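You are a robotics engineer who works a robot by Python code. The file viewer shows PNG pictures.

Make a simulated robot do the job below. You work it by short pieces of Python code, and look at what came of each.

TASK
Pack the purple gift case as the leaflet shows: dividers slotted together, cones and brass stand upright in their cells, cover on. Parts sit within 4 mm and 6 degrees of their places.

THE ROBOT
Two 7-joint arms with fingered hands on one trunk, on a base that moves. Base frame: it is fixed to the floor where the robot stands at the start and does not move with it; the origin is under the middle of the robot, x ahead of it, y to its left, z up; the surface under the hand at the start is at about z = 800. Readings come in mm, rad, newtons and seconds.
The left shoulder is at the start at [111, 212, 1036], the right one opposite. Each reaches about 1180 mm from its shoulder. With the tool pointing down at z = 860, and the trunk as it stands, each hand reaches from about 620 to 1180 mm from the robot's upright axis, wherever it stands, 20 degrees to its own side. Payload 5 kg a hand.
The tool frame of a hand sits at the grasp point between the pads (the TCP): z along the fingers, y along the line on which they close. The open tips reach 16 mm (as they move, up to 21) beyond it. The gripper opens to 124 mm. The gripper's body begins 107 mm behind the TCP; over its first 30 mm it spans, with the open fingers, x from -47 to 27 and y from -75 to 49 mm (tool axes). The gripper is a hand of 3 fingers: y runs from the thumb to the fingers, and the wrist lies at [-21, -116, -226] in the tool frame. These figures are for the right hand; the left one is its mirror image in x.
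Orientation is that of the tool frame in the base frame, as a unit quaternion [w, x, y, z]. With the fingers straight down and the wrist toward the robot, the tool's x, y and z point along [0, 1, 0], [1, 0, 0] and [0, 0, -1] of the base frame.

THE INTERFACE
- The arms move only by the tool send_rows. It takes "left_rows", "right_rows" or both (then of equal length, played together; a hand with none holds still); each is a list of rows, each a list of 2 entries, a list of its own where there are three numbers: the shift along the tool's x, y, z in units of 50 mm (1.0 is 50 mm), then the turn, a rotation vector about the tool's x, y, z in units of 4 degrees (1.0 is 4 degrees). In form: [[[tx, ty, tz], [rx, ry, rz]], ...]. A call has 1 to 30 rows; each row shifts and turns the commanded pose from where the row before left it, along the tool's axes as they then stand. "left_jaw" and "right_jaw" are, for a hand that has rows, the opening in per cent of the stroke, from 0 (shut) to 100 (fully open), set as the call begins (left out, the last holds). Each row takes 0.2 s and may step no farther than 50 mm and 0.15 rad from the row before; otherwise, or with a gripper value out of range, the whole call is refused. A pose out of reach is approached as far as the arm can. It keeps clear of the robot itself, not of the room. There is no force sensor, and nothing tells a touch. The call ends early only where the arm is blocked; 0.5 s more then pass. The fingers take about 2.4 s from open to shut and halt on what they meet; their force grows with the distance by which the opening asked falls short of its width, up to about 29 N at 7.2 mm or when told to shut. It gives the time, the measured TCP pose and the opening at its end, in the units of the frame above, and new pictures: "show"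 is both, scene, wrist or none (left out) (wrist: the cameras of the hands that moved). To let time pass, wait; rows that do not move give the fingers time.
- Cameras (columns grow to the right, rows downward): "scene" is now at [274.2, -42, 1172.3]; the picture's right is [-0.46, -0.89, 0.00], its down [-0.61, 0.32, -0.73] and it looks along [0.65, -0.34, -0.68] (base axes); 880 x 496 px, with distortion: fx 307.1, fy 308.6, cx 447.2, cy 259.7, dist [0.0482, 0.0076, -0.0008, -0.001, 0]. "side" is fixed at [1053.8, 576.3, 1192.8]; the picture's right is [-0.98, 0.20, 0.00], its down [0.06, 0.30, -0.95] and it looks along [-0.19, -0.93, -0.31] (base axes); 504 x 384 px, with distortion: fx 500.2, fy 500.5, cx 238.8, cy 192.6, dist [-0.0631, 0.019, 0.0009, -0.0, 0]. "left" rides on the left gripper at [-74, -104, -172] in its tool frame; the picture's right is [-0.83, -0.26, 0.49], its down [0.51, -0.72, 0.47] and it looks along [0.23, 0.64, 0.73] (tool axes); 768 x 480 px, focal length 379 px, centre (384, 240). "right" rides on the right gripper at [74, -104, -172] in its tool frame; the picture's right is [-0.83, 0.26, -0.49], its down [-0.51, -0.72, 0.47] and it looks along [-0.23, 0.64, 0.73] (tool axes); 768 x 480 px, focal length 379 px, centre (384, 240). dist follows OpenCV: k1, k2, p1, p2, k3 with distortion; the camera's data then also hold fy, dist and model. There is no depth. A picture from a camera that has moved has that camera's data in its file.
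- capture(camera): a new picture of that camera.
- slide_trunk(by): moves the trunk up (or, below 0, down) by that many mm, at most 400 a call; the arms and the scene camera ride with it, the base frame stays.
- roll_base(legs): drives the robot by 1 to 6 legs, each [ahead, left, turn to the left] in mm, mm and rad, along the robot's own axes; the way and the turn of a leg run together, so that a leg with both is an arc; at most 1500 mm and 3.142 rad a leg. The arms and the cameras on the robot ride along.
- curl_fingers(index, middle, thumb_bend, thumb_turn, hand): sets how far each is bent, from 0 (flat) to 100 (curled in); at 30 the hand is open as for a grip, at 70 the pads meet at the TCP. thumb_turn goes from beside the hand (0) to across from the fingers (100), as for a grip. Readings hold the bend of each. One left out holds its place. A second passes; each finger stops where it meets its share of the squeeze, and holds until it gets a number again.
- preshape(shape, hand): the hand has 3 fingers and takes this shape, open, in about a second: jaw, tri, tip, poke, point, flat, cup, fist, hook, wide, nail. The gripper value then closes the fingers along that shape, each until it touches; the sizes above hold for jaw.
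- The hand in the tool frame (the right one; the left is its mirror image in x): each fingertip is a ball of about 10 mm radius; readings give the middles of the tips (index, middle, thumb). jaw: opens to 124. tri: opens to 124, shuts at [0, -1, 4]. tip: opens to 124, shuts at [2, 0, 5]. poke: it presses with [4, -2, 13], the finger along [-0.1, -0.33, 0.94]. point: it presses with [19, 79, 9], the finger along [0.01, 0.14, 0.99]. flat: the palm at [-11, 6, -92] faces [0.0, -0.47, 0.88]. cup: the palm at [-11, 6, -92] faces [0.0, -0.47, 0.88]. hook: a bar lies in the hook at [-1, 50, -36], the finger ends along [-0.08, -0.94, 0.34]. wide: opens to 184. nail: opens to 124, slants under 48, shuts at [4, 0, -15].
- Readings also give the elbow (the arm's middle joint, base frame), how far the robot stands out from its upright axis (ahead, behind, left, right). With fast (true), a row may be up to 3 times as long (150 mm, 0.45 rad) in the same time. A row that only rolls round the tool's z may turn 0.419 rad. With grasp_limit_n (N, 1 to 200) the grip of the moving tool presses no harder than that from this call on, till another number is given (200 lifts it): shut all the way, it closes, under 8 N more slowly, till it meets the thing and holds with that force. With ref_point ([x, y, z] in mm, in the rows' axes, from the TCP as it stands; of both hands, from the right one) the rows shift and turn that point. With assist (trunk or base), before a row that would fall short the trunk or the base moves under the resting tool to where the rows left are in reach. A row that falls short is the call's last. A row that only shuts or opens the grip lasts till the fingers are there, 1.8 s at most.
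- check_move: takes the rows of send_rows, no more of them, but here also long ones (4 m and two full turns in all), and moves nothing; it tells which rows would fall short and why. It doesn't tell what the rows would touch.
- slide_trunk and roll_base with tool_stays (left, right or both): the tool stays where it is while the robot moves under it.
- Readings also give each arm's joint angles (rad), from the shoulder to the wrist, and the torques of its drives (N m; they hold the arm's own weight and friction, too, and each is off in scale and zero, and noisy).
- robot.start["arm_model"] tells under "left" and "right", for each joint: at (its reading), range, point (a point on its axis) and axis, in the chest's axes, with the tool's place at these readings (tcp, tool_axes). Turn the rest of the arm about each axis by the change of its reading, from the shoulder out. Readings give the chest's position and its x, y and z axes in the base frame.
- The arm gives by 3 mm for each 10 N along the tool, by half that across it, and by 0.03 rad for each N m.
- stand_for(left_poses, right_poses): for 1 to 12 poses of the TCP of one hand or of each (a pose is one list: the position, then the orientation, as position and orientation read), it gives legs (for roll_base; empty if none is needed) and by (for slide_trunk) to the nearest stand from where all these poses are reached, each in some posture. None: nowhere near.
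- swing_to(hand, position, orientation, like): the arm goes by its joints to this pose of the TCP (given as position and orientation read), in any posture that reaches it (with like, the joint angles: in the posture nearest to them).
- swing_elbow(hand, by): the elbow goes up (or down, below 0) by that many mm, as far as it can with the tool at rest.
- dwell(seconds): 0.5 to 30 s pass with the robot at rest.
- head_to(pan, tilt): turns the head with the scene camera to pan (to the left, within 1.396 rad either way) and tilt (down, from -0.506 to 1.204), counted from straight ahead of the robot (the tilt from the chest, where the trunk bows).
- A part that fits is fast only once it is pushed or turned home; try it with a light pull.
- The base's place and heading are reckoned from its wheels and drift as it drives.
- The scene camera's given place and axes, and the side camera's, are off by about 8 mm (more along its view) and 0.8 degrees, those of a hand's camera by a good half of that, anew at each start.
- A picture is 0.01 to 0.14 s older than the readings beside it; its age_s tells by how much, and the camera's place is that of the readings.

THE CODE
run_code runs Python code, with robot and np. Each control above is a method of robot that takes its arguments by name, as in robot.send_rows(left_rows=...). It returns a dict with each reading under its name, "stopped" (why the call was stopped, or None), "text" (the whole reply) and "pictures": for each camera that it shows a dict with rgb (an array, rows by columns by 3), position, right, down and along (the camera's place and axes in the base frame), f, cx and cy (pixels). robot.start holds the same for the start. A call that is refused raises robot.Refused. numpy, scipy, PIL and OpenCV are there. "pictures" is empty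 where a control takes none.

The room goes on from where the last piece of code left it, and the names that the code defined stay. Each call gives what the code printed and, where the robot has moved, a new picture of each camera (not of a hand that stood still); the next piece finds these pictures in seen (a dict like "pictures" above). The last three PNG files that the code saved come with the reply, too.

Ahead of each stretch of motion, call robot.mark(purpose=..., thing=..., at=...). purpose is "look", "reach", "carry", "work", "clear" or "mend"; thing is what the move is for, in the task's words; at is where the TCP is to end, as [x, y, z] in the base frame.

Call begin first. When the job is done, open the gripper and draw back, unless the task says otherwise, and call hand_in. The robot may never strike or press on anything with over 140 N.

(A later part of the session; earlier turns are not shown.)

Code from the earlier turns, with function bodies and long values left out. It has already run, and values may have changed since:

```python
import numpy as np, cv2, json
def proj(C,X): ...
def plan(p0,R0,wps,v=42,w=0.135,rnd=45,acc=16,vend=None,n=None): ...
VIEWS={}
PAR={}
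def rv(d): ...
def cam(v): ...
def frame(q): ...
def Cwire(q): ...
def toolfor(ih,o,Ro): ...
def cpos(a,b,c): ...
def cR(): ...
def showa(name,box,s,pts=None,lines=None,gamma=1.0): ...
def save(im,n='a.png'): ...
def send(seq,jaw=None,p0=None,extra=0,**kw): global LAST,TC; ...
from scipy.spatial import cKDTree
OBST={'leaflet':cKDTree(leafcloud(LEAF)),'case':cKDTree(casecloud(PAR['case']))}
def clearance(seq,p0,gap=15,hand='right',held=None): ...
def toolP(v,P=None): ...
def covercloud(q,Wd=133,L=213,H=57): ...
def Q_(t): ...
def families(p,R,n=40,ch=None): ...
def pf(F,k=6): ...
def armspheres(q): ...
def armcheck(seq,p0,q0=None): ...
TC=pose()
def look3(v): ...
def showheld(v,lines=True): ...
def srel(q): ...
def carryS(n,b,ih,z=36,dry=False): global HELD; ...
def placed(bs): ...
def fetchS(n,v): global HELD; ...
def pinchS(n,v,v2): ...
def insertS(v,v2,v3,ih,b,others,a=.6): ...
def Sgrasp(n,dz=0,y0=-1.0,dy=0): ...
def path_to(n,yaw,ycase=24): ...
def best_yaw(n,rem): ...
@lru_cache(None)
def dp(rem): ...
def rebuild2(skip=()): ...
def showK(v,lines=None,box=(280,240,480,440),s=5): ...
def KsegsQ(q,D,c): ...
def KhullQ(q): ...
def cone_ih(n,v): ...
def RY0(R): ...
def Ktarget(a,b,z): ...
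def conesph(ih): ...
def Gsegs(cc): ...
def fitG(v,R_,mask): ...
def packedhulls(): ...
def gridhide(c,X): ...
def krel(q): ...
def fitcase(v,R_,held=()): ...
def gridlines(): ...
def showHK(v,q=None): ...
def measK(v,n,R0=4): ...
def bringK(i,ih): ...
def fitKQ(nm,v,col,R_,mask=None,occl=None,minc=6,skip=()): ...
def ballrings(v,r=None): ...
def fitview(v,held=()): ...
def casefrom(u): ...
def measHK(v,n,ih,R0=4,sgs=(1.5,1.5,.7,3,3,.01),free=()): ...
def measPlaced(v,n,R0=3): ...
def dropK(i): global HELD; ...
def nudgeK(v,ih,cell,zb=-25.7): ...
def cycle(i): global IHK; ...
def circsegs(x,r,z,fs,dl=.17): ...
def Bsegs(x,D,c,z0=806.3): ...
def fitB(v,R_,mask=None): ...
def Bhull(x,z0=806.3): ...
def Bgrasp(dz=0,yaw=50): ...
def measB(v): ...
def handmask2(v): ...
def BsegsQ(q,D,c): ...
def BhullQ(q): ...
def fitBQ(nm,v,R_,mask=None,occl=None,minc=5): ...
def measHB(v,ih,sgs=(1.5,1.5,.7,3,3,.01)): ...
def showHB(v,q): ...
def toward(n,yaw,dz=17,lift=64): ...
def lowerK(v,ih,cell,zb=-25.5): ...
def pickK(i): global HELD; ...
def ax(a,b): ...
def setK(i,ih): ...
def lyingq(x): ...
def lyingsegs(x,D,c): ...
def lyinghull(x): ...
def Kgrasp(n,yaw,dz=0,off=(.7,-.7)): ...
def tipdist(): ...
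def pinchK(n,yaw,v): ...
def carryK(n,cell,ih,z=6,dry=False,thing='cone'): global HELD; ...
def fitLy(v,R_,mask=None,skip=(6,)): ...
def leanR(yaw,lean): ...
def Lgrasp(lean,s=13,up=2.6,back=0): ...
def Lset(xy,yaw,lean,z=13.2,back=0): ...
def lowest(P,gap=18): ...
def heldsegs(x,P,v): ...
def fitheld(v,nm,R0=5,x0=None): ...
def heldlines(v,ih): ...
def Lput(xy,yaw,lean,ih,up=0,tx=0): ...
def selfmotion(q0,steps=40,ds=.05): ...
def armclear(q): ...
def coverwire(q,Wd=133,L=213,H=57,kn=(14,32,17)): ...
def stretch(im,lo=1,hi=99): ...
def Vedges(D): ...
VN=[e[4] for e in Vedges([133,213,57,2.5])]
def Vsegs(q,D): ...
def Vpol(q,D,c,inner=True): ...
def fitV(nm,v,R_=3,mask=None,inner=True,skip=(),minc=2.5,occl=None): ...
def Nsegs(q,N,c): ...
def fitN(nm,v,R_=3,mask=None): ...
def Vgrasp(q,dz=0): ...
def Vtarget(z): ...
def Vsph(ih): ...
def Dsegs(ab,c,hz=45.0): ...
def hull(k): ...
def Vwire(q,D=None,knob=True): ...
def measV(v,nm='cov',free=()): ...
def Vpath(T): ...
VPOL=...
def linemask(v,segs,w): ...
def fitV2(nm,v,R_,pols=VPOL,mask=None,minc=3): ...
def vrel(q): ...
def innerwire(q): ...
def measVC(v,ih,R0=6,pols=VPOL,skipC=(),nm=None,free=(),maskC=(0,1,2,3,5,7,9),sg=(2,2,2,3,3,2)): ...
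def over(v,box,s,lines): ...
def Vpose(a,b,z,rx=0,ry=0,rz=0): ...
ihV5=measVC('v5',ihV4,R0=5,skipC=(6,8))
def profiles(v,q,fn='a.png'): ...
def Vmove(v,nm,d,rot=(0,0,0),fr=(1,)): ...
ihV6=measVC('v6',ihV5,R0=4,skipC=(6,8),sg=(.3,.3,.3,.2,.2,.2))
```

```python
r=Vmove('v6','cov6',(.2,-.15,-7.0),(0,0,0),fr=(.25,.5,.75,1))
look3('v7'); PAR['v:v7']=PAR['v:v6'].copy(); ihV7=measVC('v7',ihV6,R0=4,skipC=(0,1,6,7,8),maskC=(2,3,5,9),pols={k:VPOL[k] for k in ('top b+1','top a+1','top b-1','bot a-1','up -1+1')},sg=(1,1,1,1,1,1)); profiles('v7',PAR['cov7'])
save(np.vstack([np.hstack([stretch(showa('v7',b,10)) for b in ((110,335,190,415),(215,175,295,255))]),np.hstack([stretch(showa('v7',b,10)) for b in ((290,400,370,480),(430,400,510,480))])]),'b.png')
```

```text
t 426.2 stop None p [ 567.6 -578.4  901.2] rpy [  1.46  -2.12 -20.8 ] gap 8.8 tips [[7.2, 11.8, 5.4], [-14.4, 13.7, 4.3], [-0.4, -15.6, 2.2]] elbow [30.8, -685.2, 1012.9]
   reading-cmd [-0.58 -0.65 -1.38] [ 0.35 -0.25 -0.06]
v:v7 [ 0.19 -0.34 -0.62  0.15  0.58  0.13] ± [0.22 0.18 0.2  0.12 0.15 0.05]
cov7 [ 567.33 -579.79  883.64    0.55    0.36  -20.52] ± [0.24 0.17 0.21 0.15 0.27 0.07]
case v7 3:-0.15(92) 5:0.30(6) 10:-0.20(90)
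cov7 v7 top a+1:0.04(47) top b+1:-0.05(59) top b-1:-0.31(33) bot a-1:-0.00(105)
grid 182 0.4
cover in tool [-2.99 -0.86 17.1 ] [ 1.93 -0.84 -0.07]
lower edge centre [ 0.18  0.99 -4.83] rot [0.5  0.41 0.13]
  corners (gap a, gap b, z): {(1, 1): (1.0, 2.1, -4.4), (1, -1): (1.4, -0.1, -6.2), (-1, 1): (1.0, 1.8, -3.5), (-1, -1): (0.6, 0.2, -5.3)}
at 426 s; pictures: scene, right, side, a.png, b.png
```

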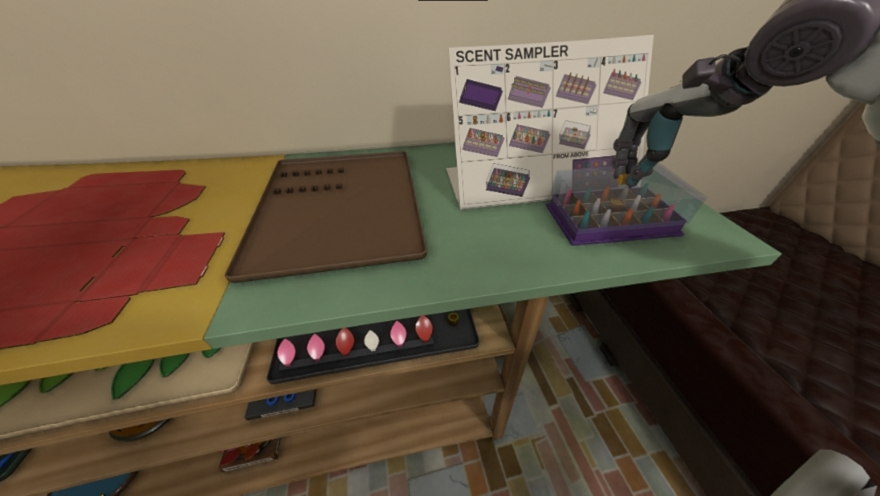

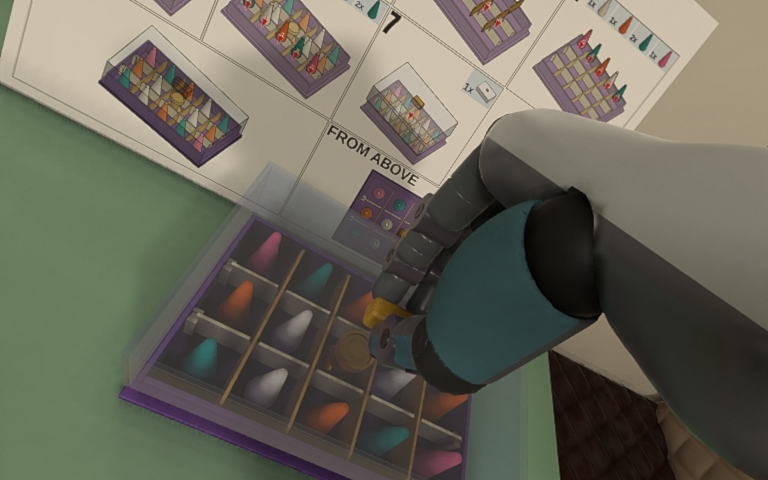

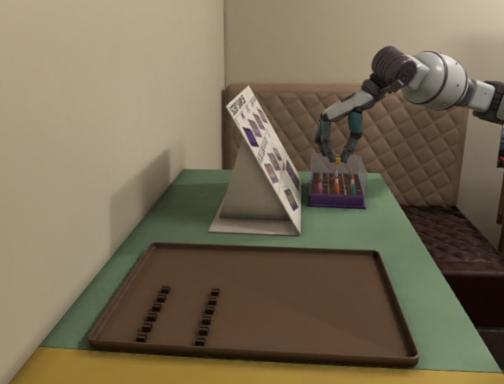

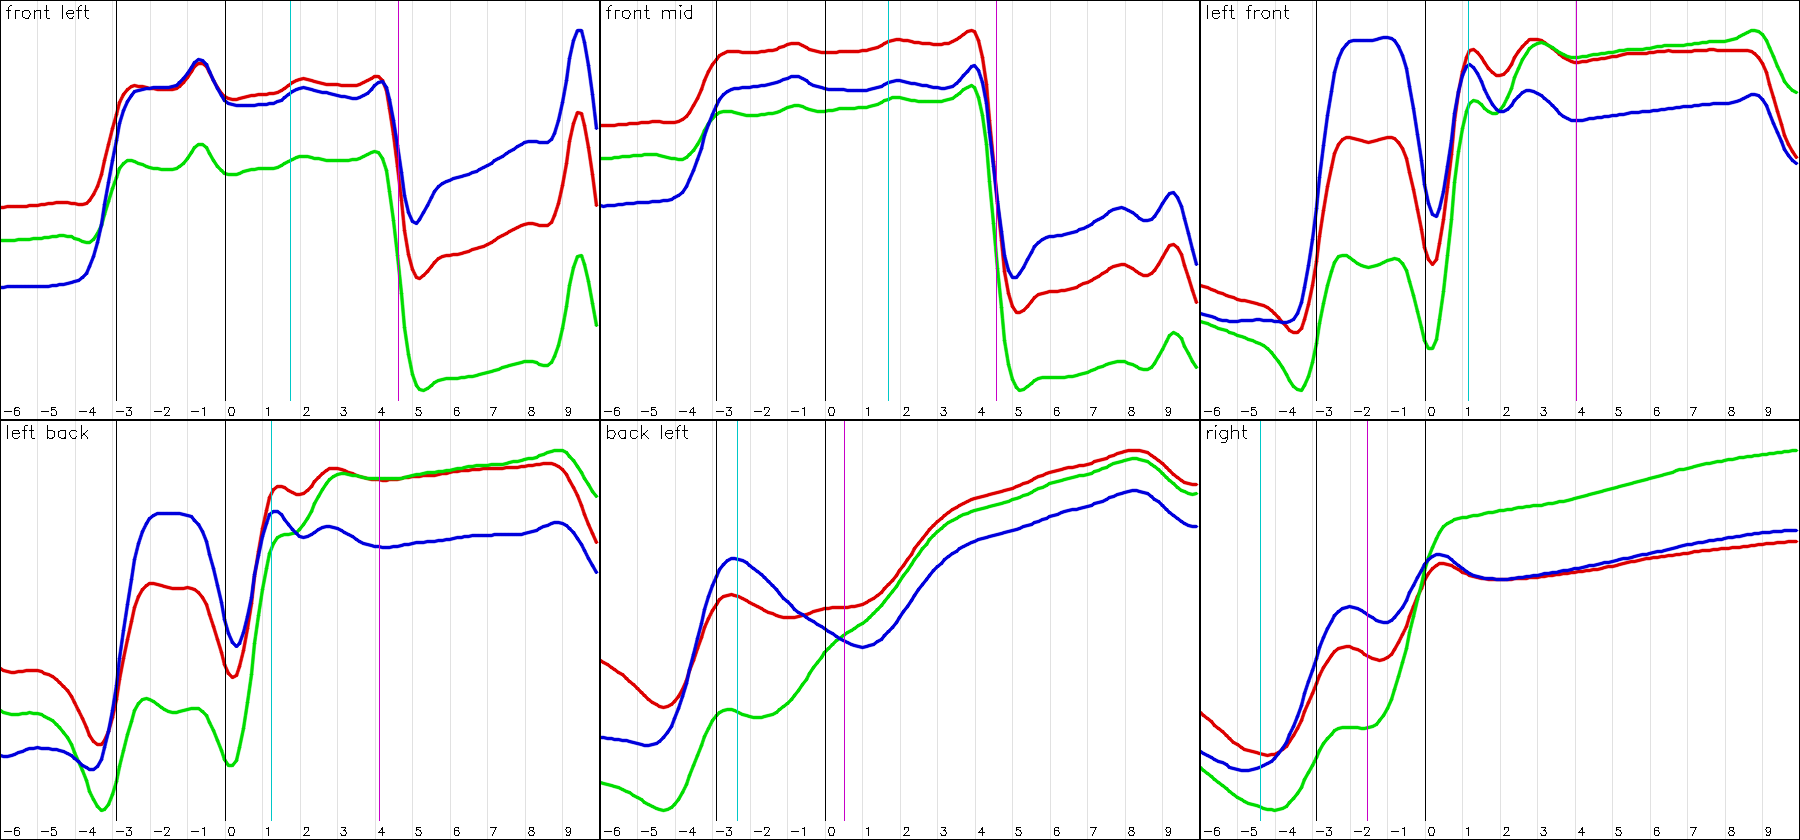

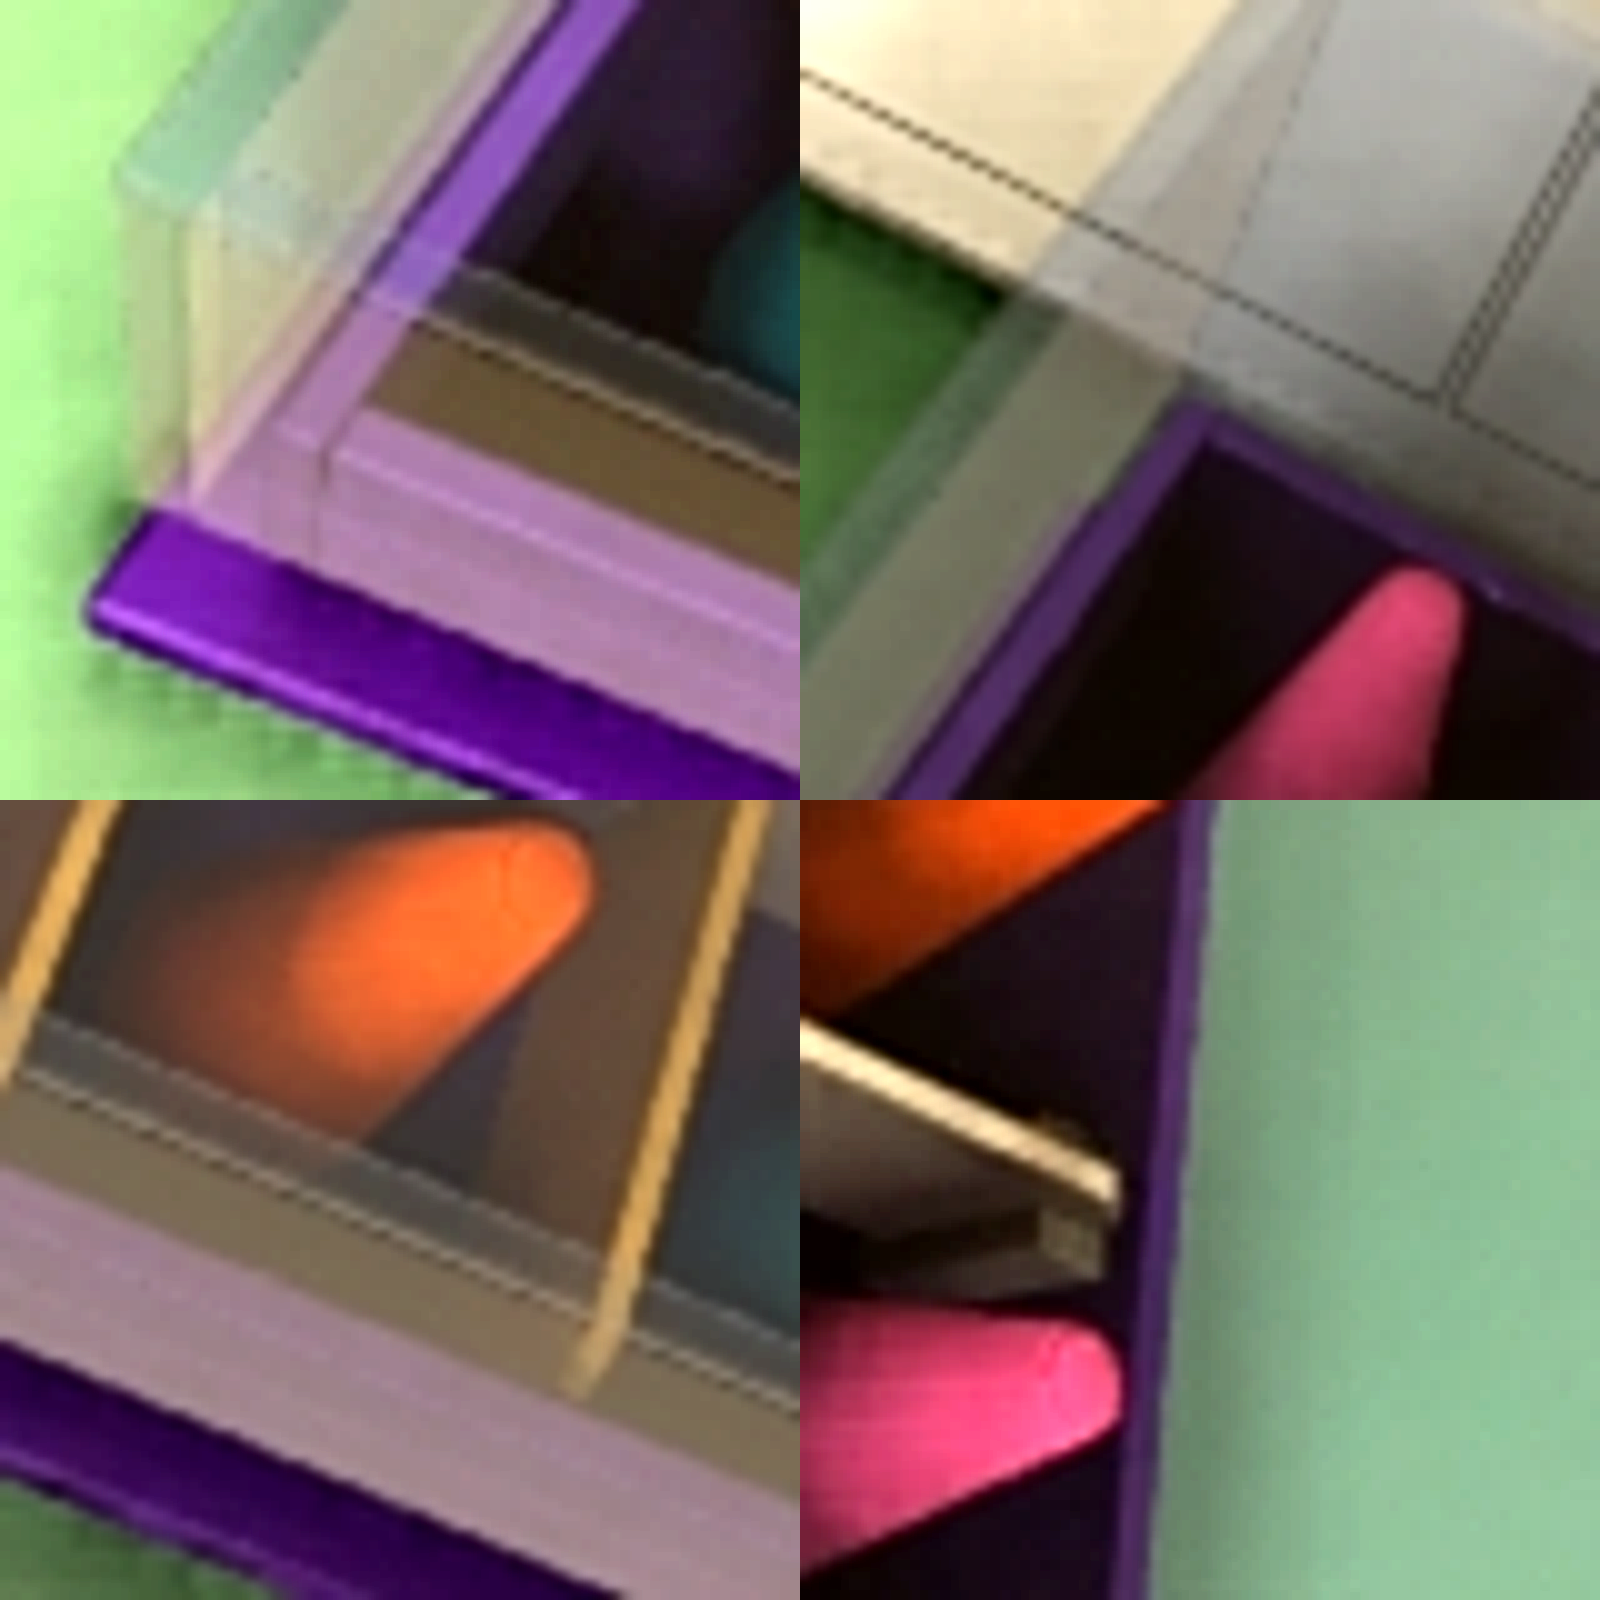

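```python
robot.mark(purpose='work',thing='cover',at=[float(x) for x in toolfor(ihV7,*Vpose(0,0,-27.5))[0]])
r=Vmove('v7','cov7',(0,-.2,-26.5),(-.3,0,0),fr=(.12,.33,.55,.72,.84,.93,1))
look3('v8'); PAR['v:v8']=PAR['v:v7'].copy(); ihV8=measVC('v8',ihV7,R0=5,skipC=(0,1,6,7,8),maskC=(2,3,5,9,10),pols={k:VPOL[k] for k in ('top b+1','top a+1','top b-1','bot a-1','up -1+1')},sg=(1,1,2,1,1,1))
L_=Vwire(PAR['cov8'],knob=False)+Cwire(PAR['case'])[:3]
save(showa('v8',(100,130,560,480),4,lines=L_,gamma=.7),'a.png')
save(np.vstack([np.hstack([stretch(showa('v8',b,10)) for b in ((110,330,190,410),(230,150,310,230))]),np.hstack([stretch(showa('v8s',(535,160,615,240),10)),stretch(showa('v8s',(625,170,705,250),10))])]),'b.png')
```

```text
t 427.8 stop None p [ 568.5 -578.5  879.9] rpy [  0.82  -2.24 -20.73] gap 9.1 tips [[7.2, 11.8, 5.4], [-14.4, 13.7, 4.3], [-0.4, -14.4, 2.5]] elbow [27.9, -683.1, 1014.7]
   reading-cmd [ 0.09 -0.71  3.83] [-0.01 -0.25  0.  ]
v:v8 [ 0.98  0.61 -0.55  0.04  0.13  0.05] ± [0.12 0.09 0.07 0.07 0.09 0.03]
cov8 [ 567.25 -579.62  862.74    0.48    0.66  -20.47] ± [0.21 0.13 0.11 0.12 0.28 0.06]
case v8 2:0.17(48) 3:-0.25(16) 5:0.24(30) 9:-0.03(21) 10:-0.29(99)
cov8 v8 top a+1:0.04(45) top b+1:-0.03(29) top b-1:-0.04(25) bot a-1:-0.01(104)
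grid 165 0.47
cover in tool [-2.95 -0.75 16.69] [ 2.79 -0.46 -0.17]
lower edge centre [ -0.28   1.02 -25.73] rot [0.43 0.72 0.17]
  corners (gap a, gap b, z): {(1, 1): (0.4, 2.2, -25.8), (1, -1): (1.0, -0.2, -27.3), (-1, 1): (1.6, 1.8, -24.1), (-1, -1): (1.0, 0.2, -25.7)}
at 428 s; pictures: scene, right, side, a.png, b.png
```

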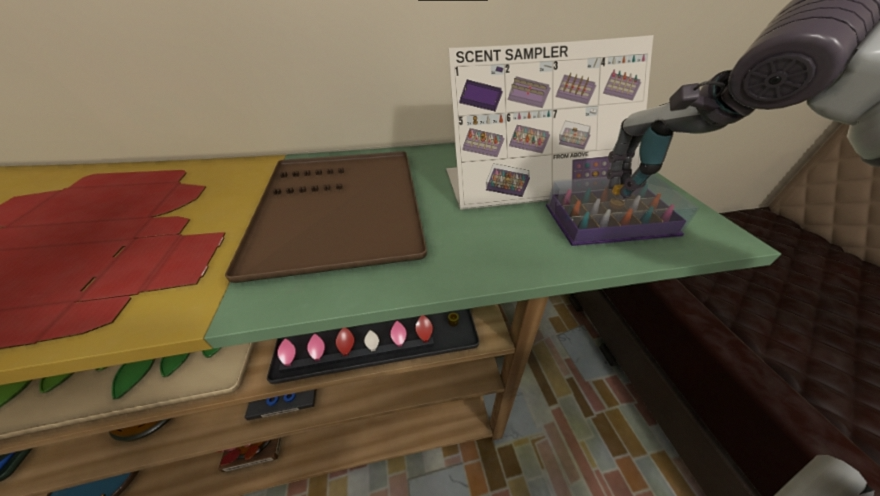

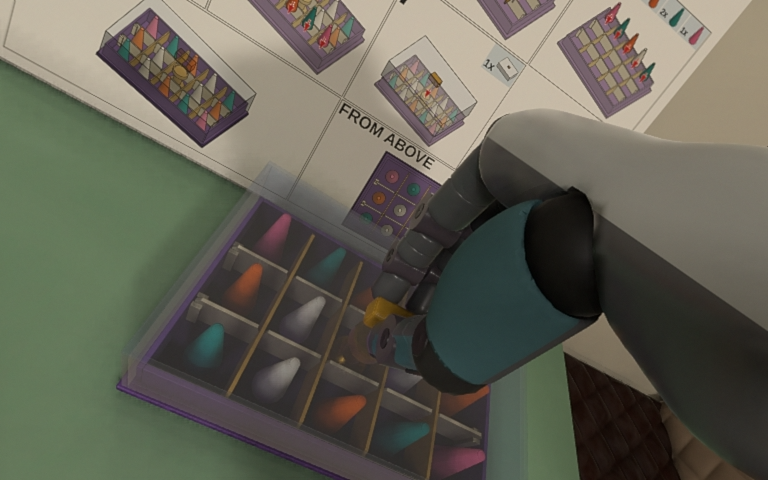

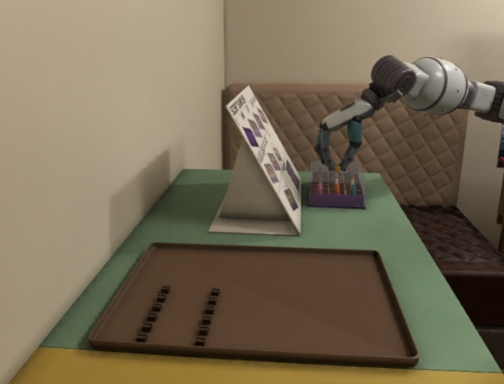

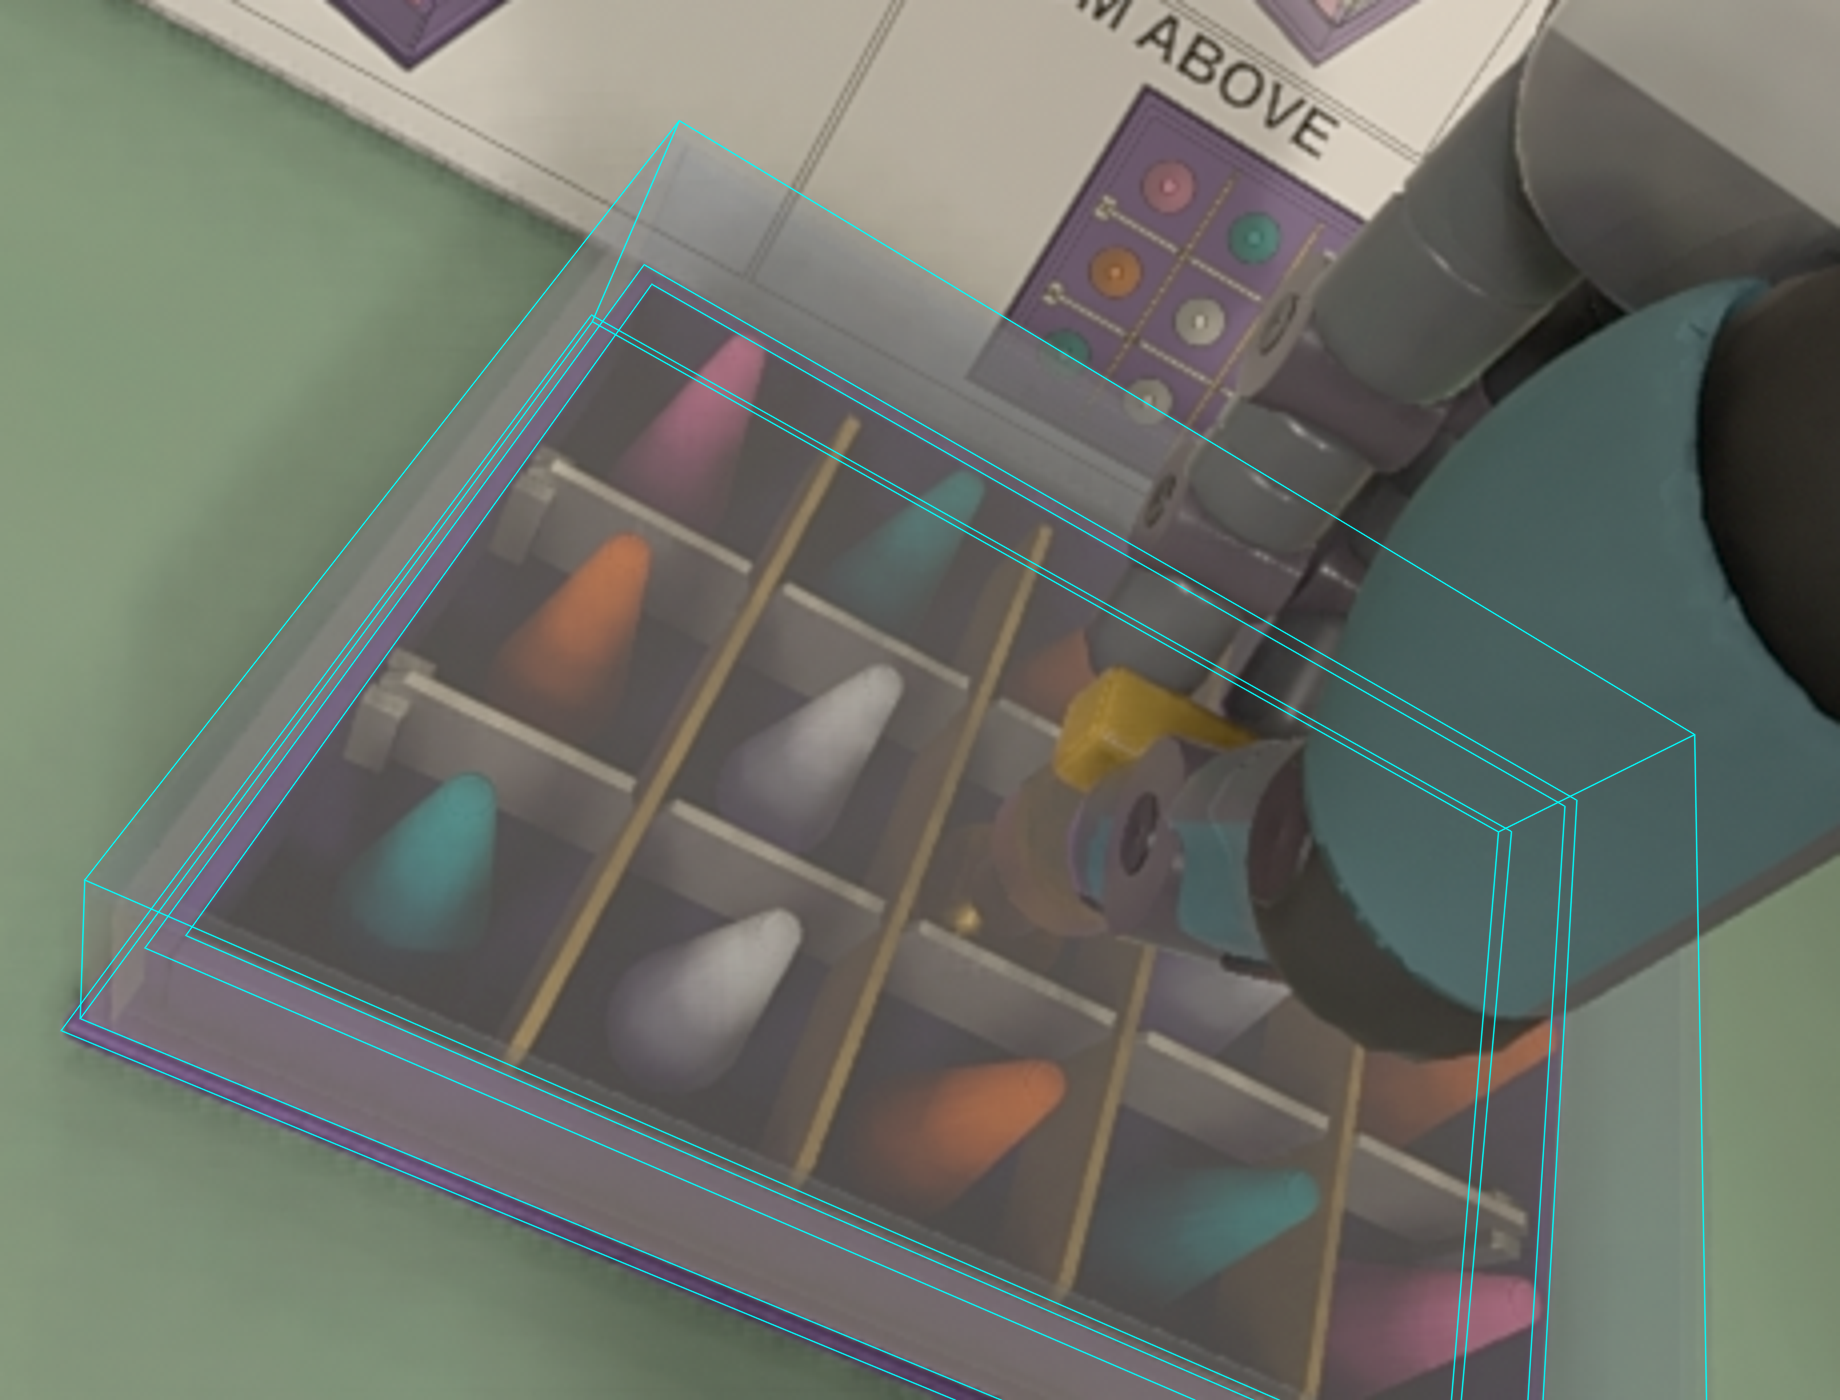

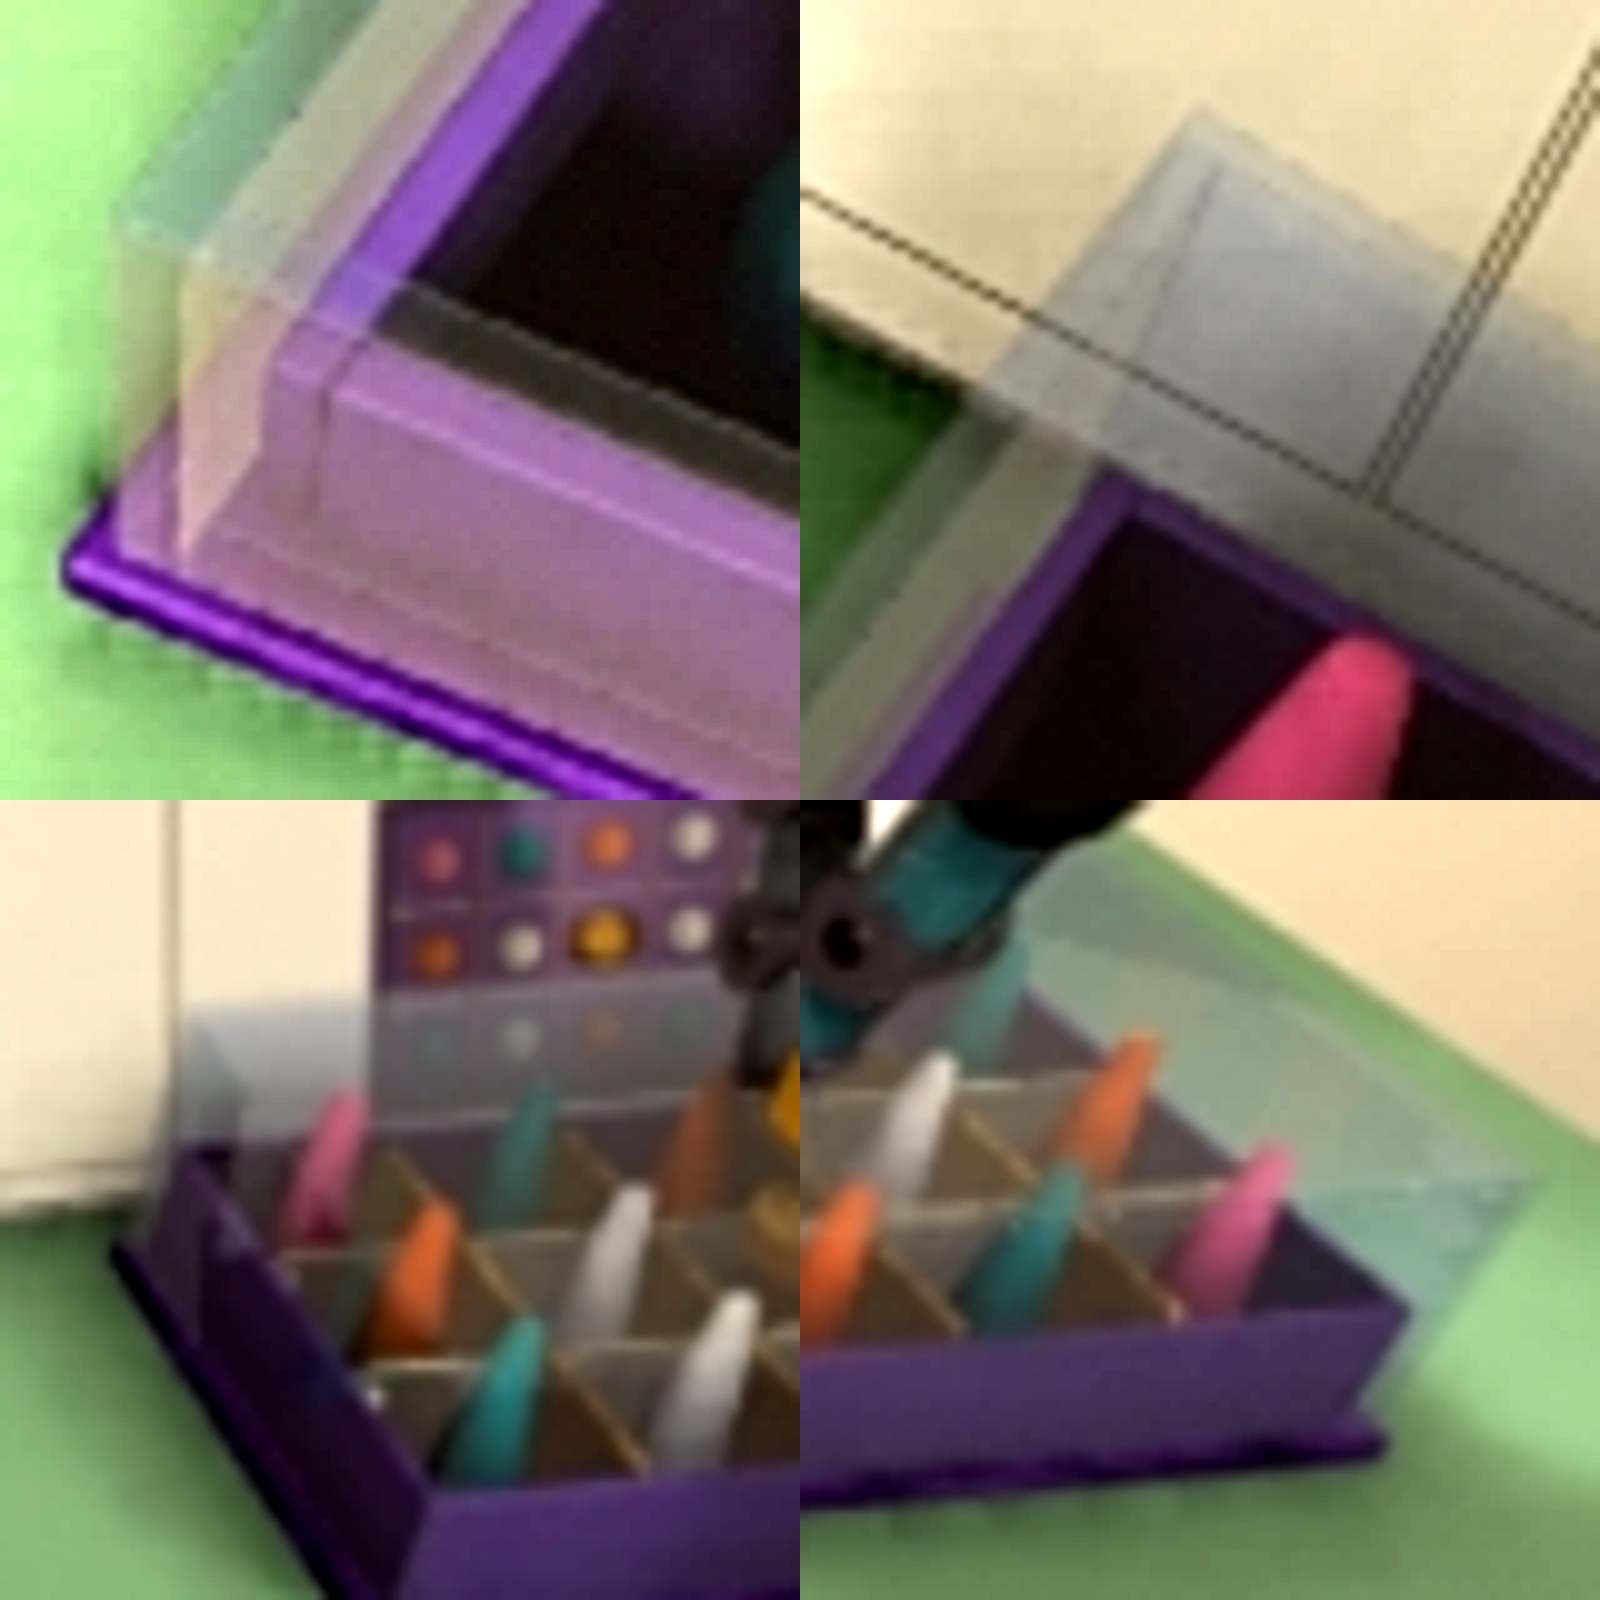

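```python
def wallmap(v,axis,sg,rng,zr=(-36,6),s=14,off=0):
    C=cam(v); img=VIEWS[v]['p']['rgb'].astype(np.float32); o,R=frame(PAR['case']); half=PAR['Cdim'][axis]/2+off
    zs=np.arange(zr[1],zr[0],-1/s); ss=np.linspace(*rng,300); L=np.zeros((len(zs),len(ss),3)); L[...,axis]=sg*half; L[...,1-axis]=ss[None]; L[...,2]=zs[:,None]
    u=proj(C,o+L.reshape(-1,3)@R.T).reshape(len(zs),len(ss),2).astype(np.float32)-.5
    I=cv2.remap(img,u[...,0],u[...,1],cv2.INTER_CUBIC); I=cv2.blur(I,(40,1)); im=np.ascontiguousarray(stretch(np.clip(I,0,np.percentile(I,85)*1.15),0,100))
    for z_ in (0,-26,-27.5): y=int((zr[1]-z_)*s); cv2.line(im,(0,y),(40,y),(0,255,255),1)
    cv2.putText(im,v,(100,20),0,.6,(255,255,0),1); return im
save(np.vstack([np.hstack([wallmap(v,0,-1,(-60,90)) for v in ('z0','q13f','q14f','q10f','q12c','z0s')]),np.hstack([wallmap('z0d',1,1,(-55,55)),wallmap('z0s',1,1,(-55,55))]+[wallmap('v8d',1,1,(-55,55),off=4),wallmap('v8s',1,1,(-55,55),off=4),wallmap('v8s',0,-1,(-90,90),off=4),wallmap('v7s',0,-1,(-90,90),off=4)])]),'a.png')
```

```text
at 428 s; pictures: a.png
```

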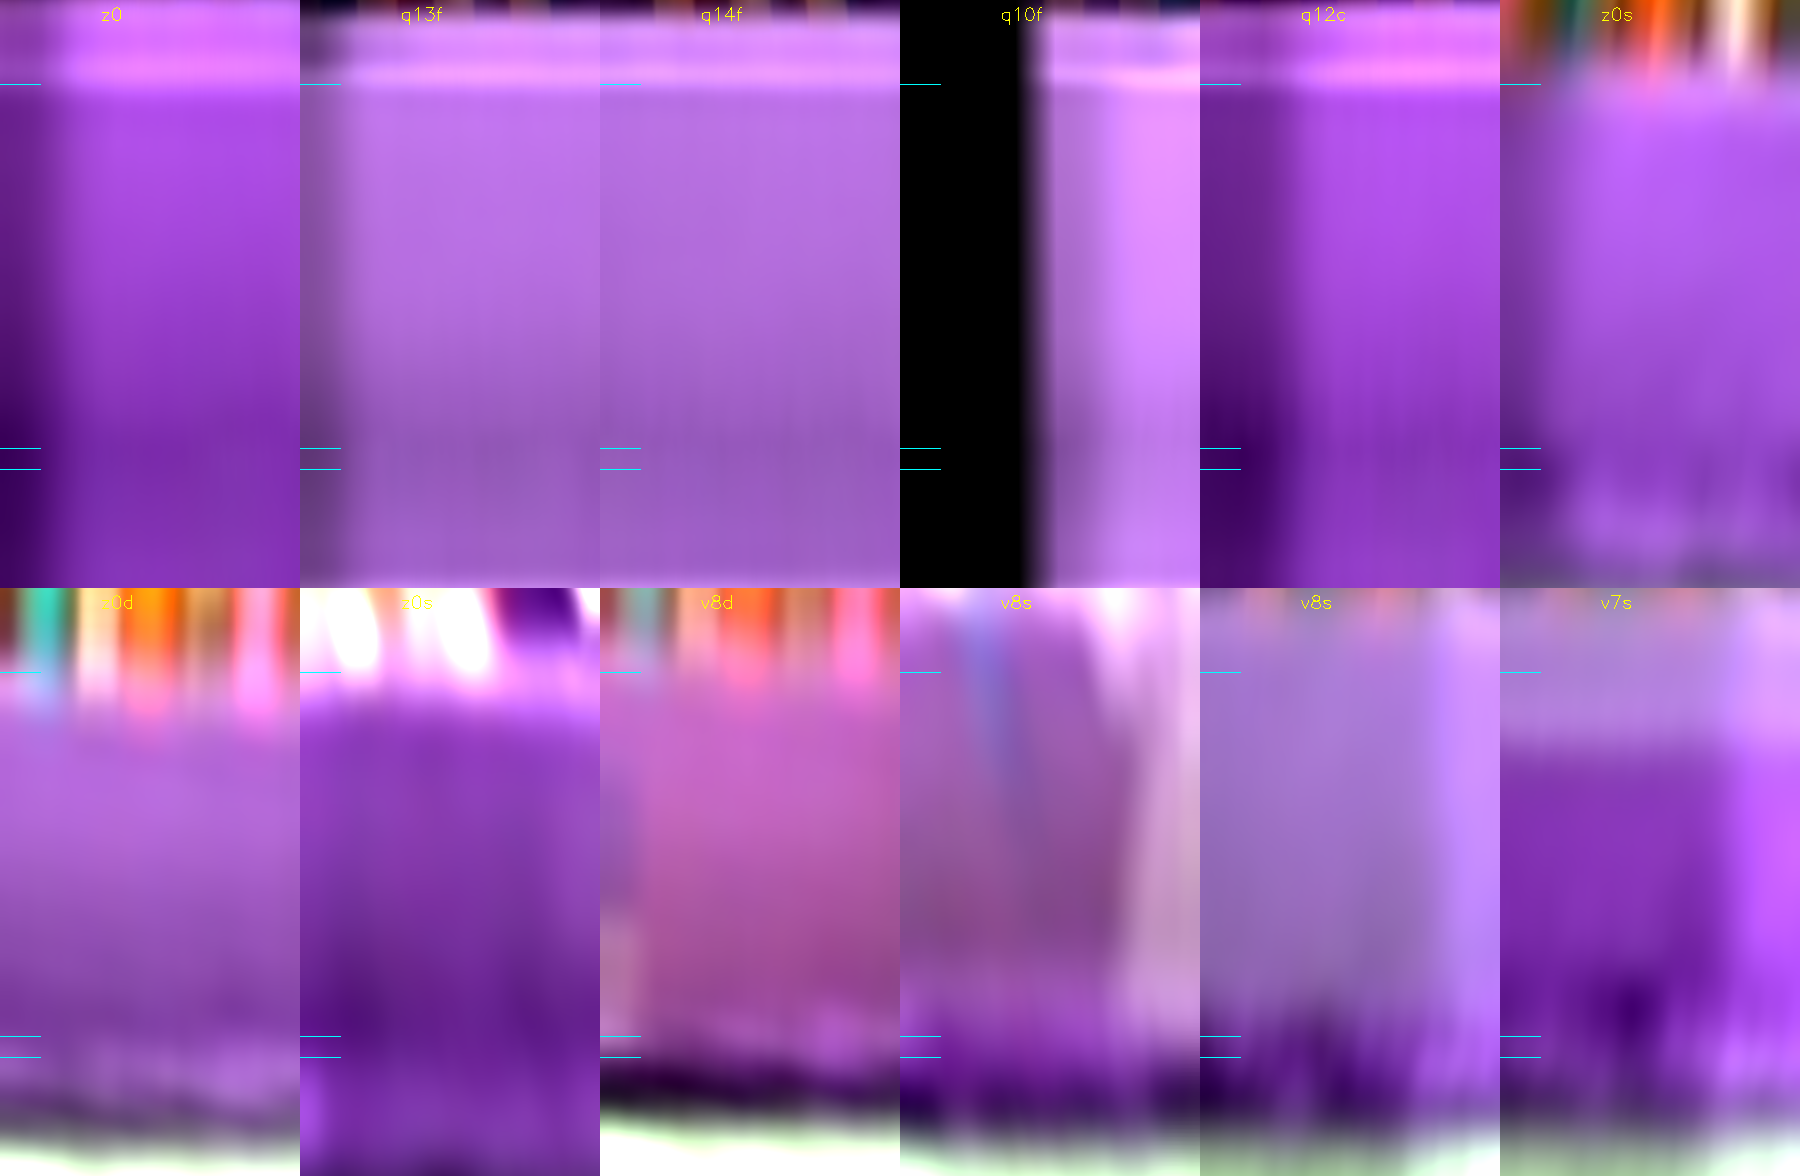

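```python
p,R=TC
r=send([(p+[0,0,-3.2],R)])
look3('v9'); PAR['v:v9']=PAR['v:v8'].copy(); ihV9=measVC('v9',ihV8,R0=4,skipC=(0,1,6,7,8),maskC=(2,3,5,9,10),pols={k:VPOL[k] for k in ('top b+1','top a+1','top b-1','bot a-1','up -1+1')},sg=(1,1,2,1,1,1))
```

```text
t 428.3 stop None p [ 568.3 -578.5  879.7] rpy [  0.92  -2.31 -20.73] gap 9.2 tips [[8.3, 12.9, 4.9], [-14.4, 13.7, 4.3], [-0.4, -14.4, 2.5]] elbow [27.0, -681.9, 1011.1]
   reading-cmd [-0.11 -0.71  6.83] [ 0.05 -0.34  0.  ]
v:v9 [ 1.03  0.6  -0.48  0.15  0.18  0.09] ± [0.11 0.09 0.07 0.07 0.09 0.03]
cov9 [ 566.28 -579.88  862.2     0.61   -0.79  -20.21] ± [0.23 0.13 0.11 0.1  0.3  0.06]
case v9 2:0.13(50) 3:-0.31(15) 5:0.35(15) 9:-0.04(21) 10:-0.24(99)
cov9 v9 top a+1:0.02(43) top b+1:0.20(40) top b-1:-0.08(25) bot a-1:0.05(104) up -1+1:-1.15(1)
grid 165 0.48
cover in tool [-3.52 -1.45 17.01] [ 1.3  -0.45 -0.37]
lower edge centre [  0.32   0.56 -26.27] rot [ 0.55 -0.73  0.44]
  corners (gap a, gap b, z): {(1, 1): (0.5, 2.0, -24.5), (1, -1): (2.1, -0.1, -26.5), (-1, 1): (1.5, 1.1, -26.1), (-1, -1): (-0.1, 0.9, -28.1)}
at 428 s; pictures: scene, side
```

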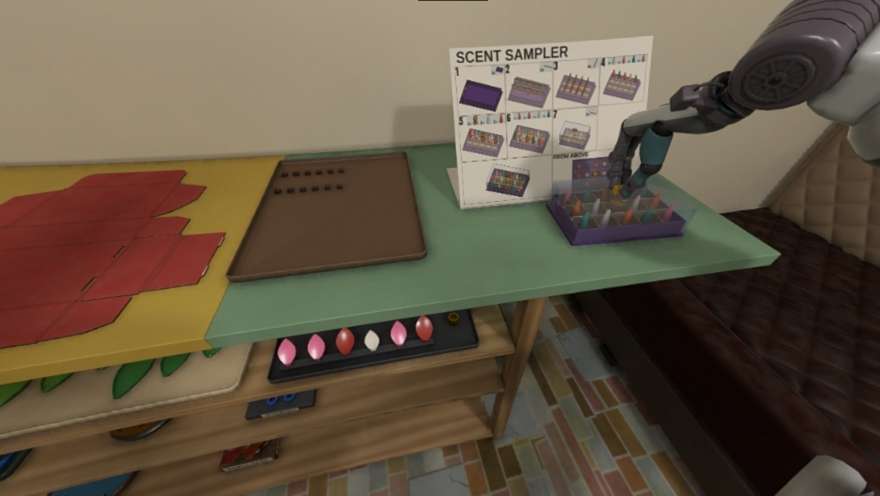

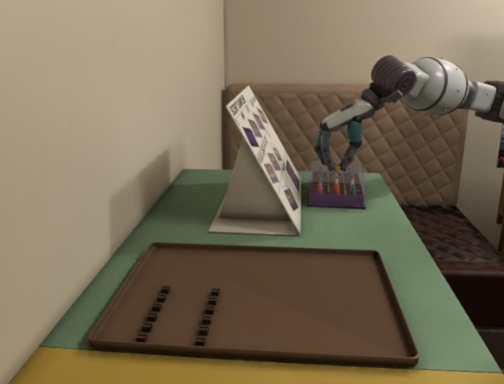

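```python
HELD=None; OBST['cover']=cKDTree(covercloud(np.r_[cpos(0,0,30),0,0,PAR['case'][5]],134,214,56))
p,R=TC; p1=p+[0,0,6.6]
END=(p1+cR()@np.array([-45,0,0])+[0,0,115],R)
wps=[(p1+[0,0,55],R),END]; seq=plan(p1,R,wps,v=32,acc=10)
print(armcheck(seq,(p1,R)),{k:v for k,v in clearance(seq,(p1,R),124).items()})
robot.mark(purpose='clear',thing='cover',at=[float(x) for x in END[0]])
r=send([(p1,R)])
r=send([TC],jaw=30,grasp_limit_n=200); assert r['right_finger_gap']>25
r=send(seq,jaw=100); print(r['right_joint angles'])
look3('w0')
save(showa('w0s',(530,145,710,255),9,gamma=.8),'a.png'); save(showa('w0d',(290,145,385,220),12,gamma=.8),'b.png')
```

```text
{'near': 'cover', 'clear': 184, 'margin': 0.29, 'err': 0.0, 'dq': 0.06, 'elbow_z': 1015, 'q': array([ 2.59,  1.81, -1.4 ,  2.22,  1.36, -1.51,  0.73])} {'leaflet': array([ 40,  43,  51,  63,  84, 107, 124, 133]), 'case': array([ 31,  38,  52,  73, 100, 124, 141, 150]), 'packed': array([ 24,  28,  39,  59,  84, 104, 118, 127]), 'cover': array([  1,   7,  21,  43,  70,  88,  98, 104]), 'wall': array([349, 349, 349, 351, 361, 375, 385, 392])}
t 428.9 stop None p [ 567.4 -578.2  879.8] rpy [  0.79  -2.08 -20.79] gap 9.1 tips [[8.3, 12.9, 4.9], [-16.0, 13.3, 3.9], [-0.4, -14.4, 2.5]] elbow [27.0, -681.9, 1011.1]
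   reading-cmd [-1.01 -0.41  0.33] [ 0.02 -0.08 -0.06]
t 430.6 stop None p [ 567.2 -578.2  879.9] rpy [  0.95  -2.05 -20.79] gap 43.9 tips [[8.6, 27.7, 4.7], [-16.7, 27.9, 4.0], [-0.2, -35.6, 2.8]] elbow [28.5, -684.9, 1012.4]
   reading-cmd [-1.21 -0.41  0.43] [ 0.18 -0.11 -0.06]
t 432.8 stop None p [ 525.3 -562.8  989.7] rpy [  0.89  -2.14 -20.79] gap 118.9 tips [[8.8, 70.9, 3.5], [-15.9, 72.2, 4.9], [0.4, -72.8, 2.0]] elbow [29.9, -683.6, 1018.2]
   reading-cmd [-1.   -0.88 -4.73] [ 0.08 -0.18 -0.06]
[2.58, 1.819, -1.4, 2.225, 1.351, -1.503, 0.731]
at 433 s; pictures: scene, right, side, a.png, b.png
```

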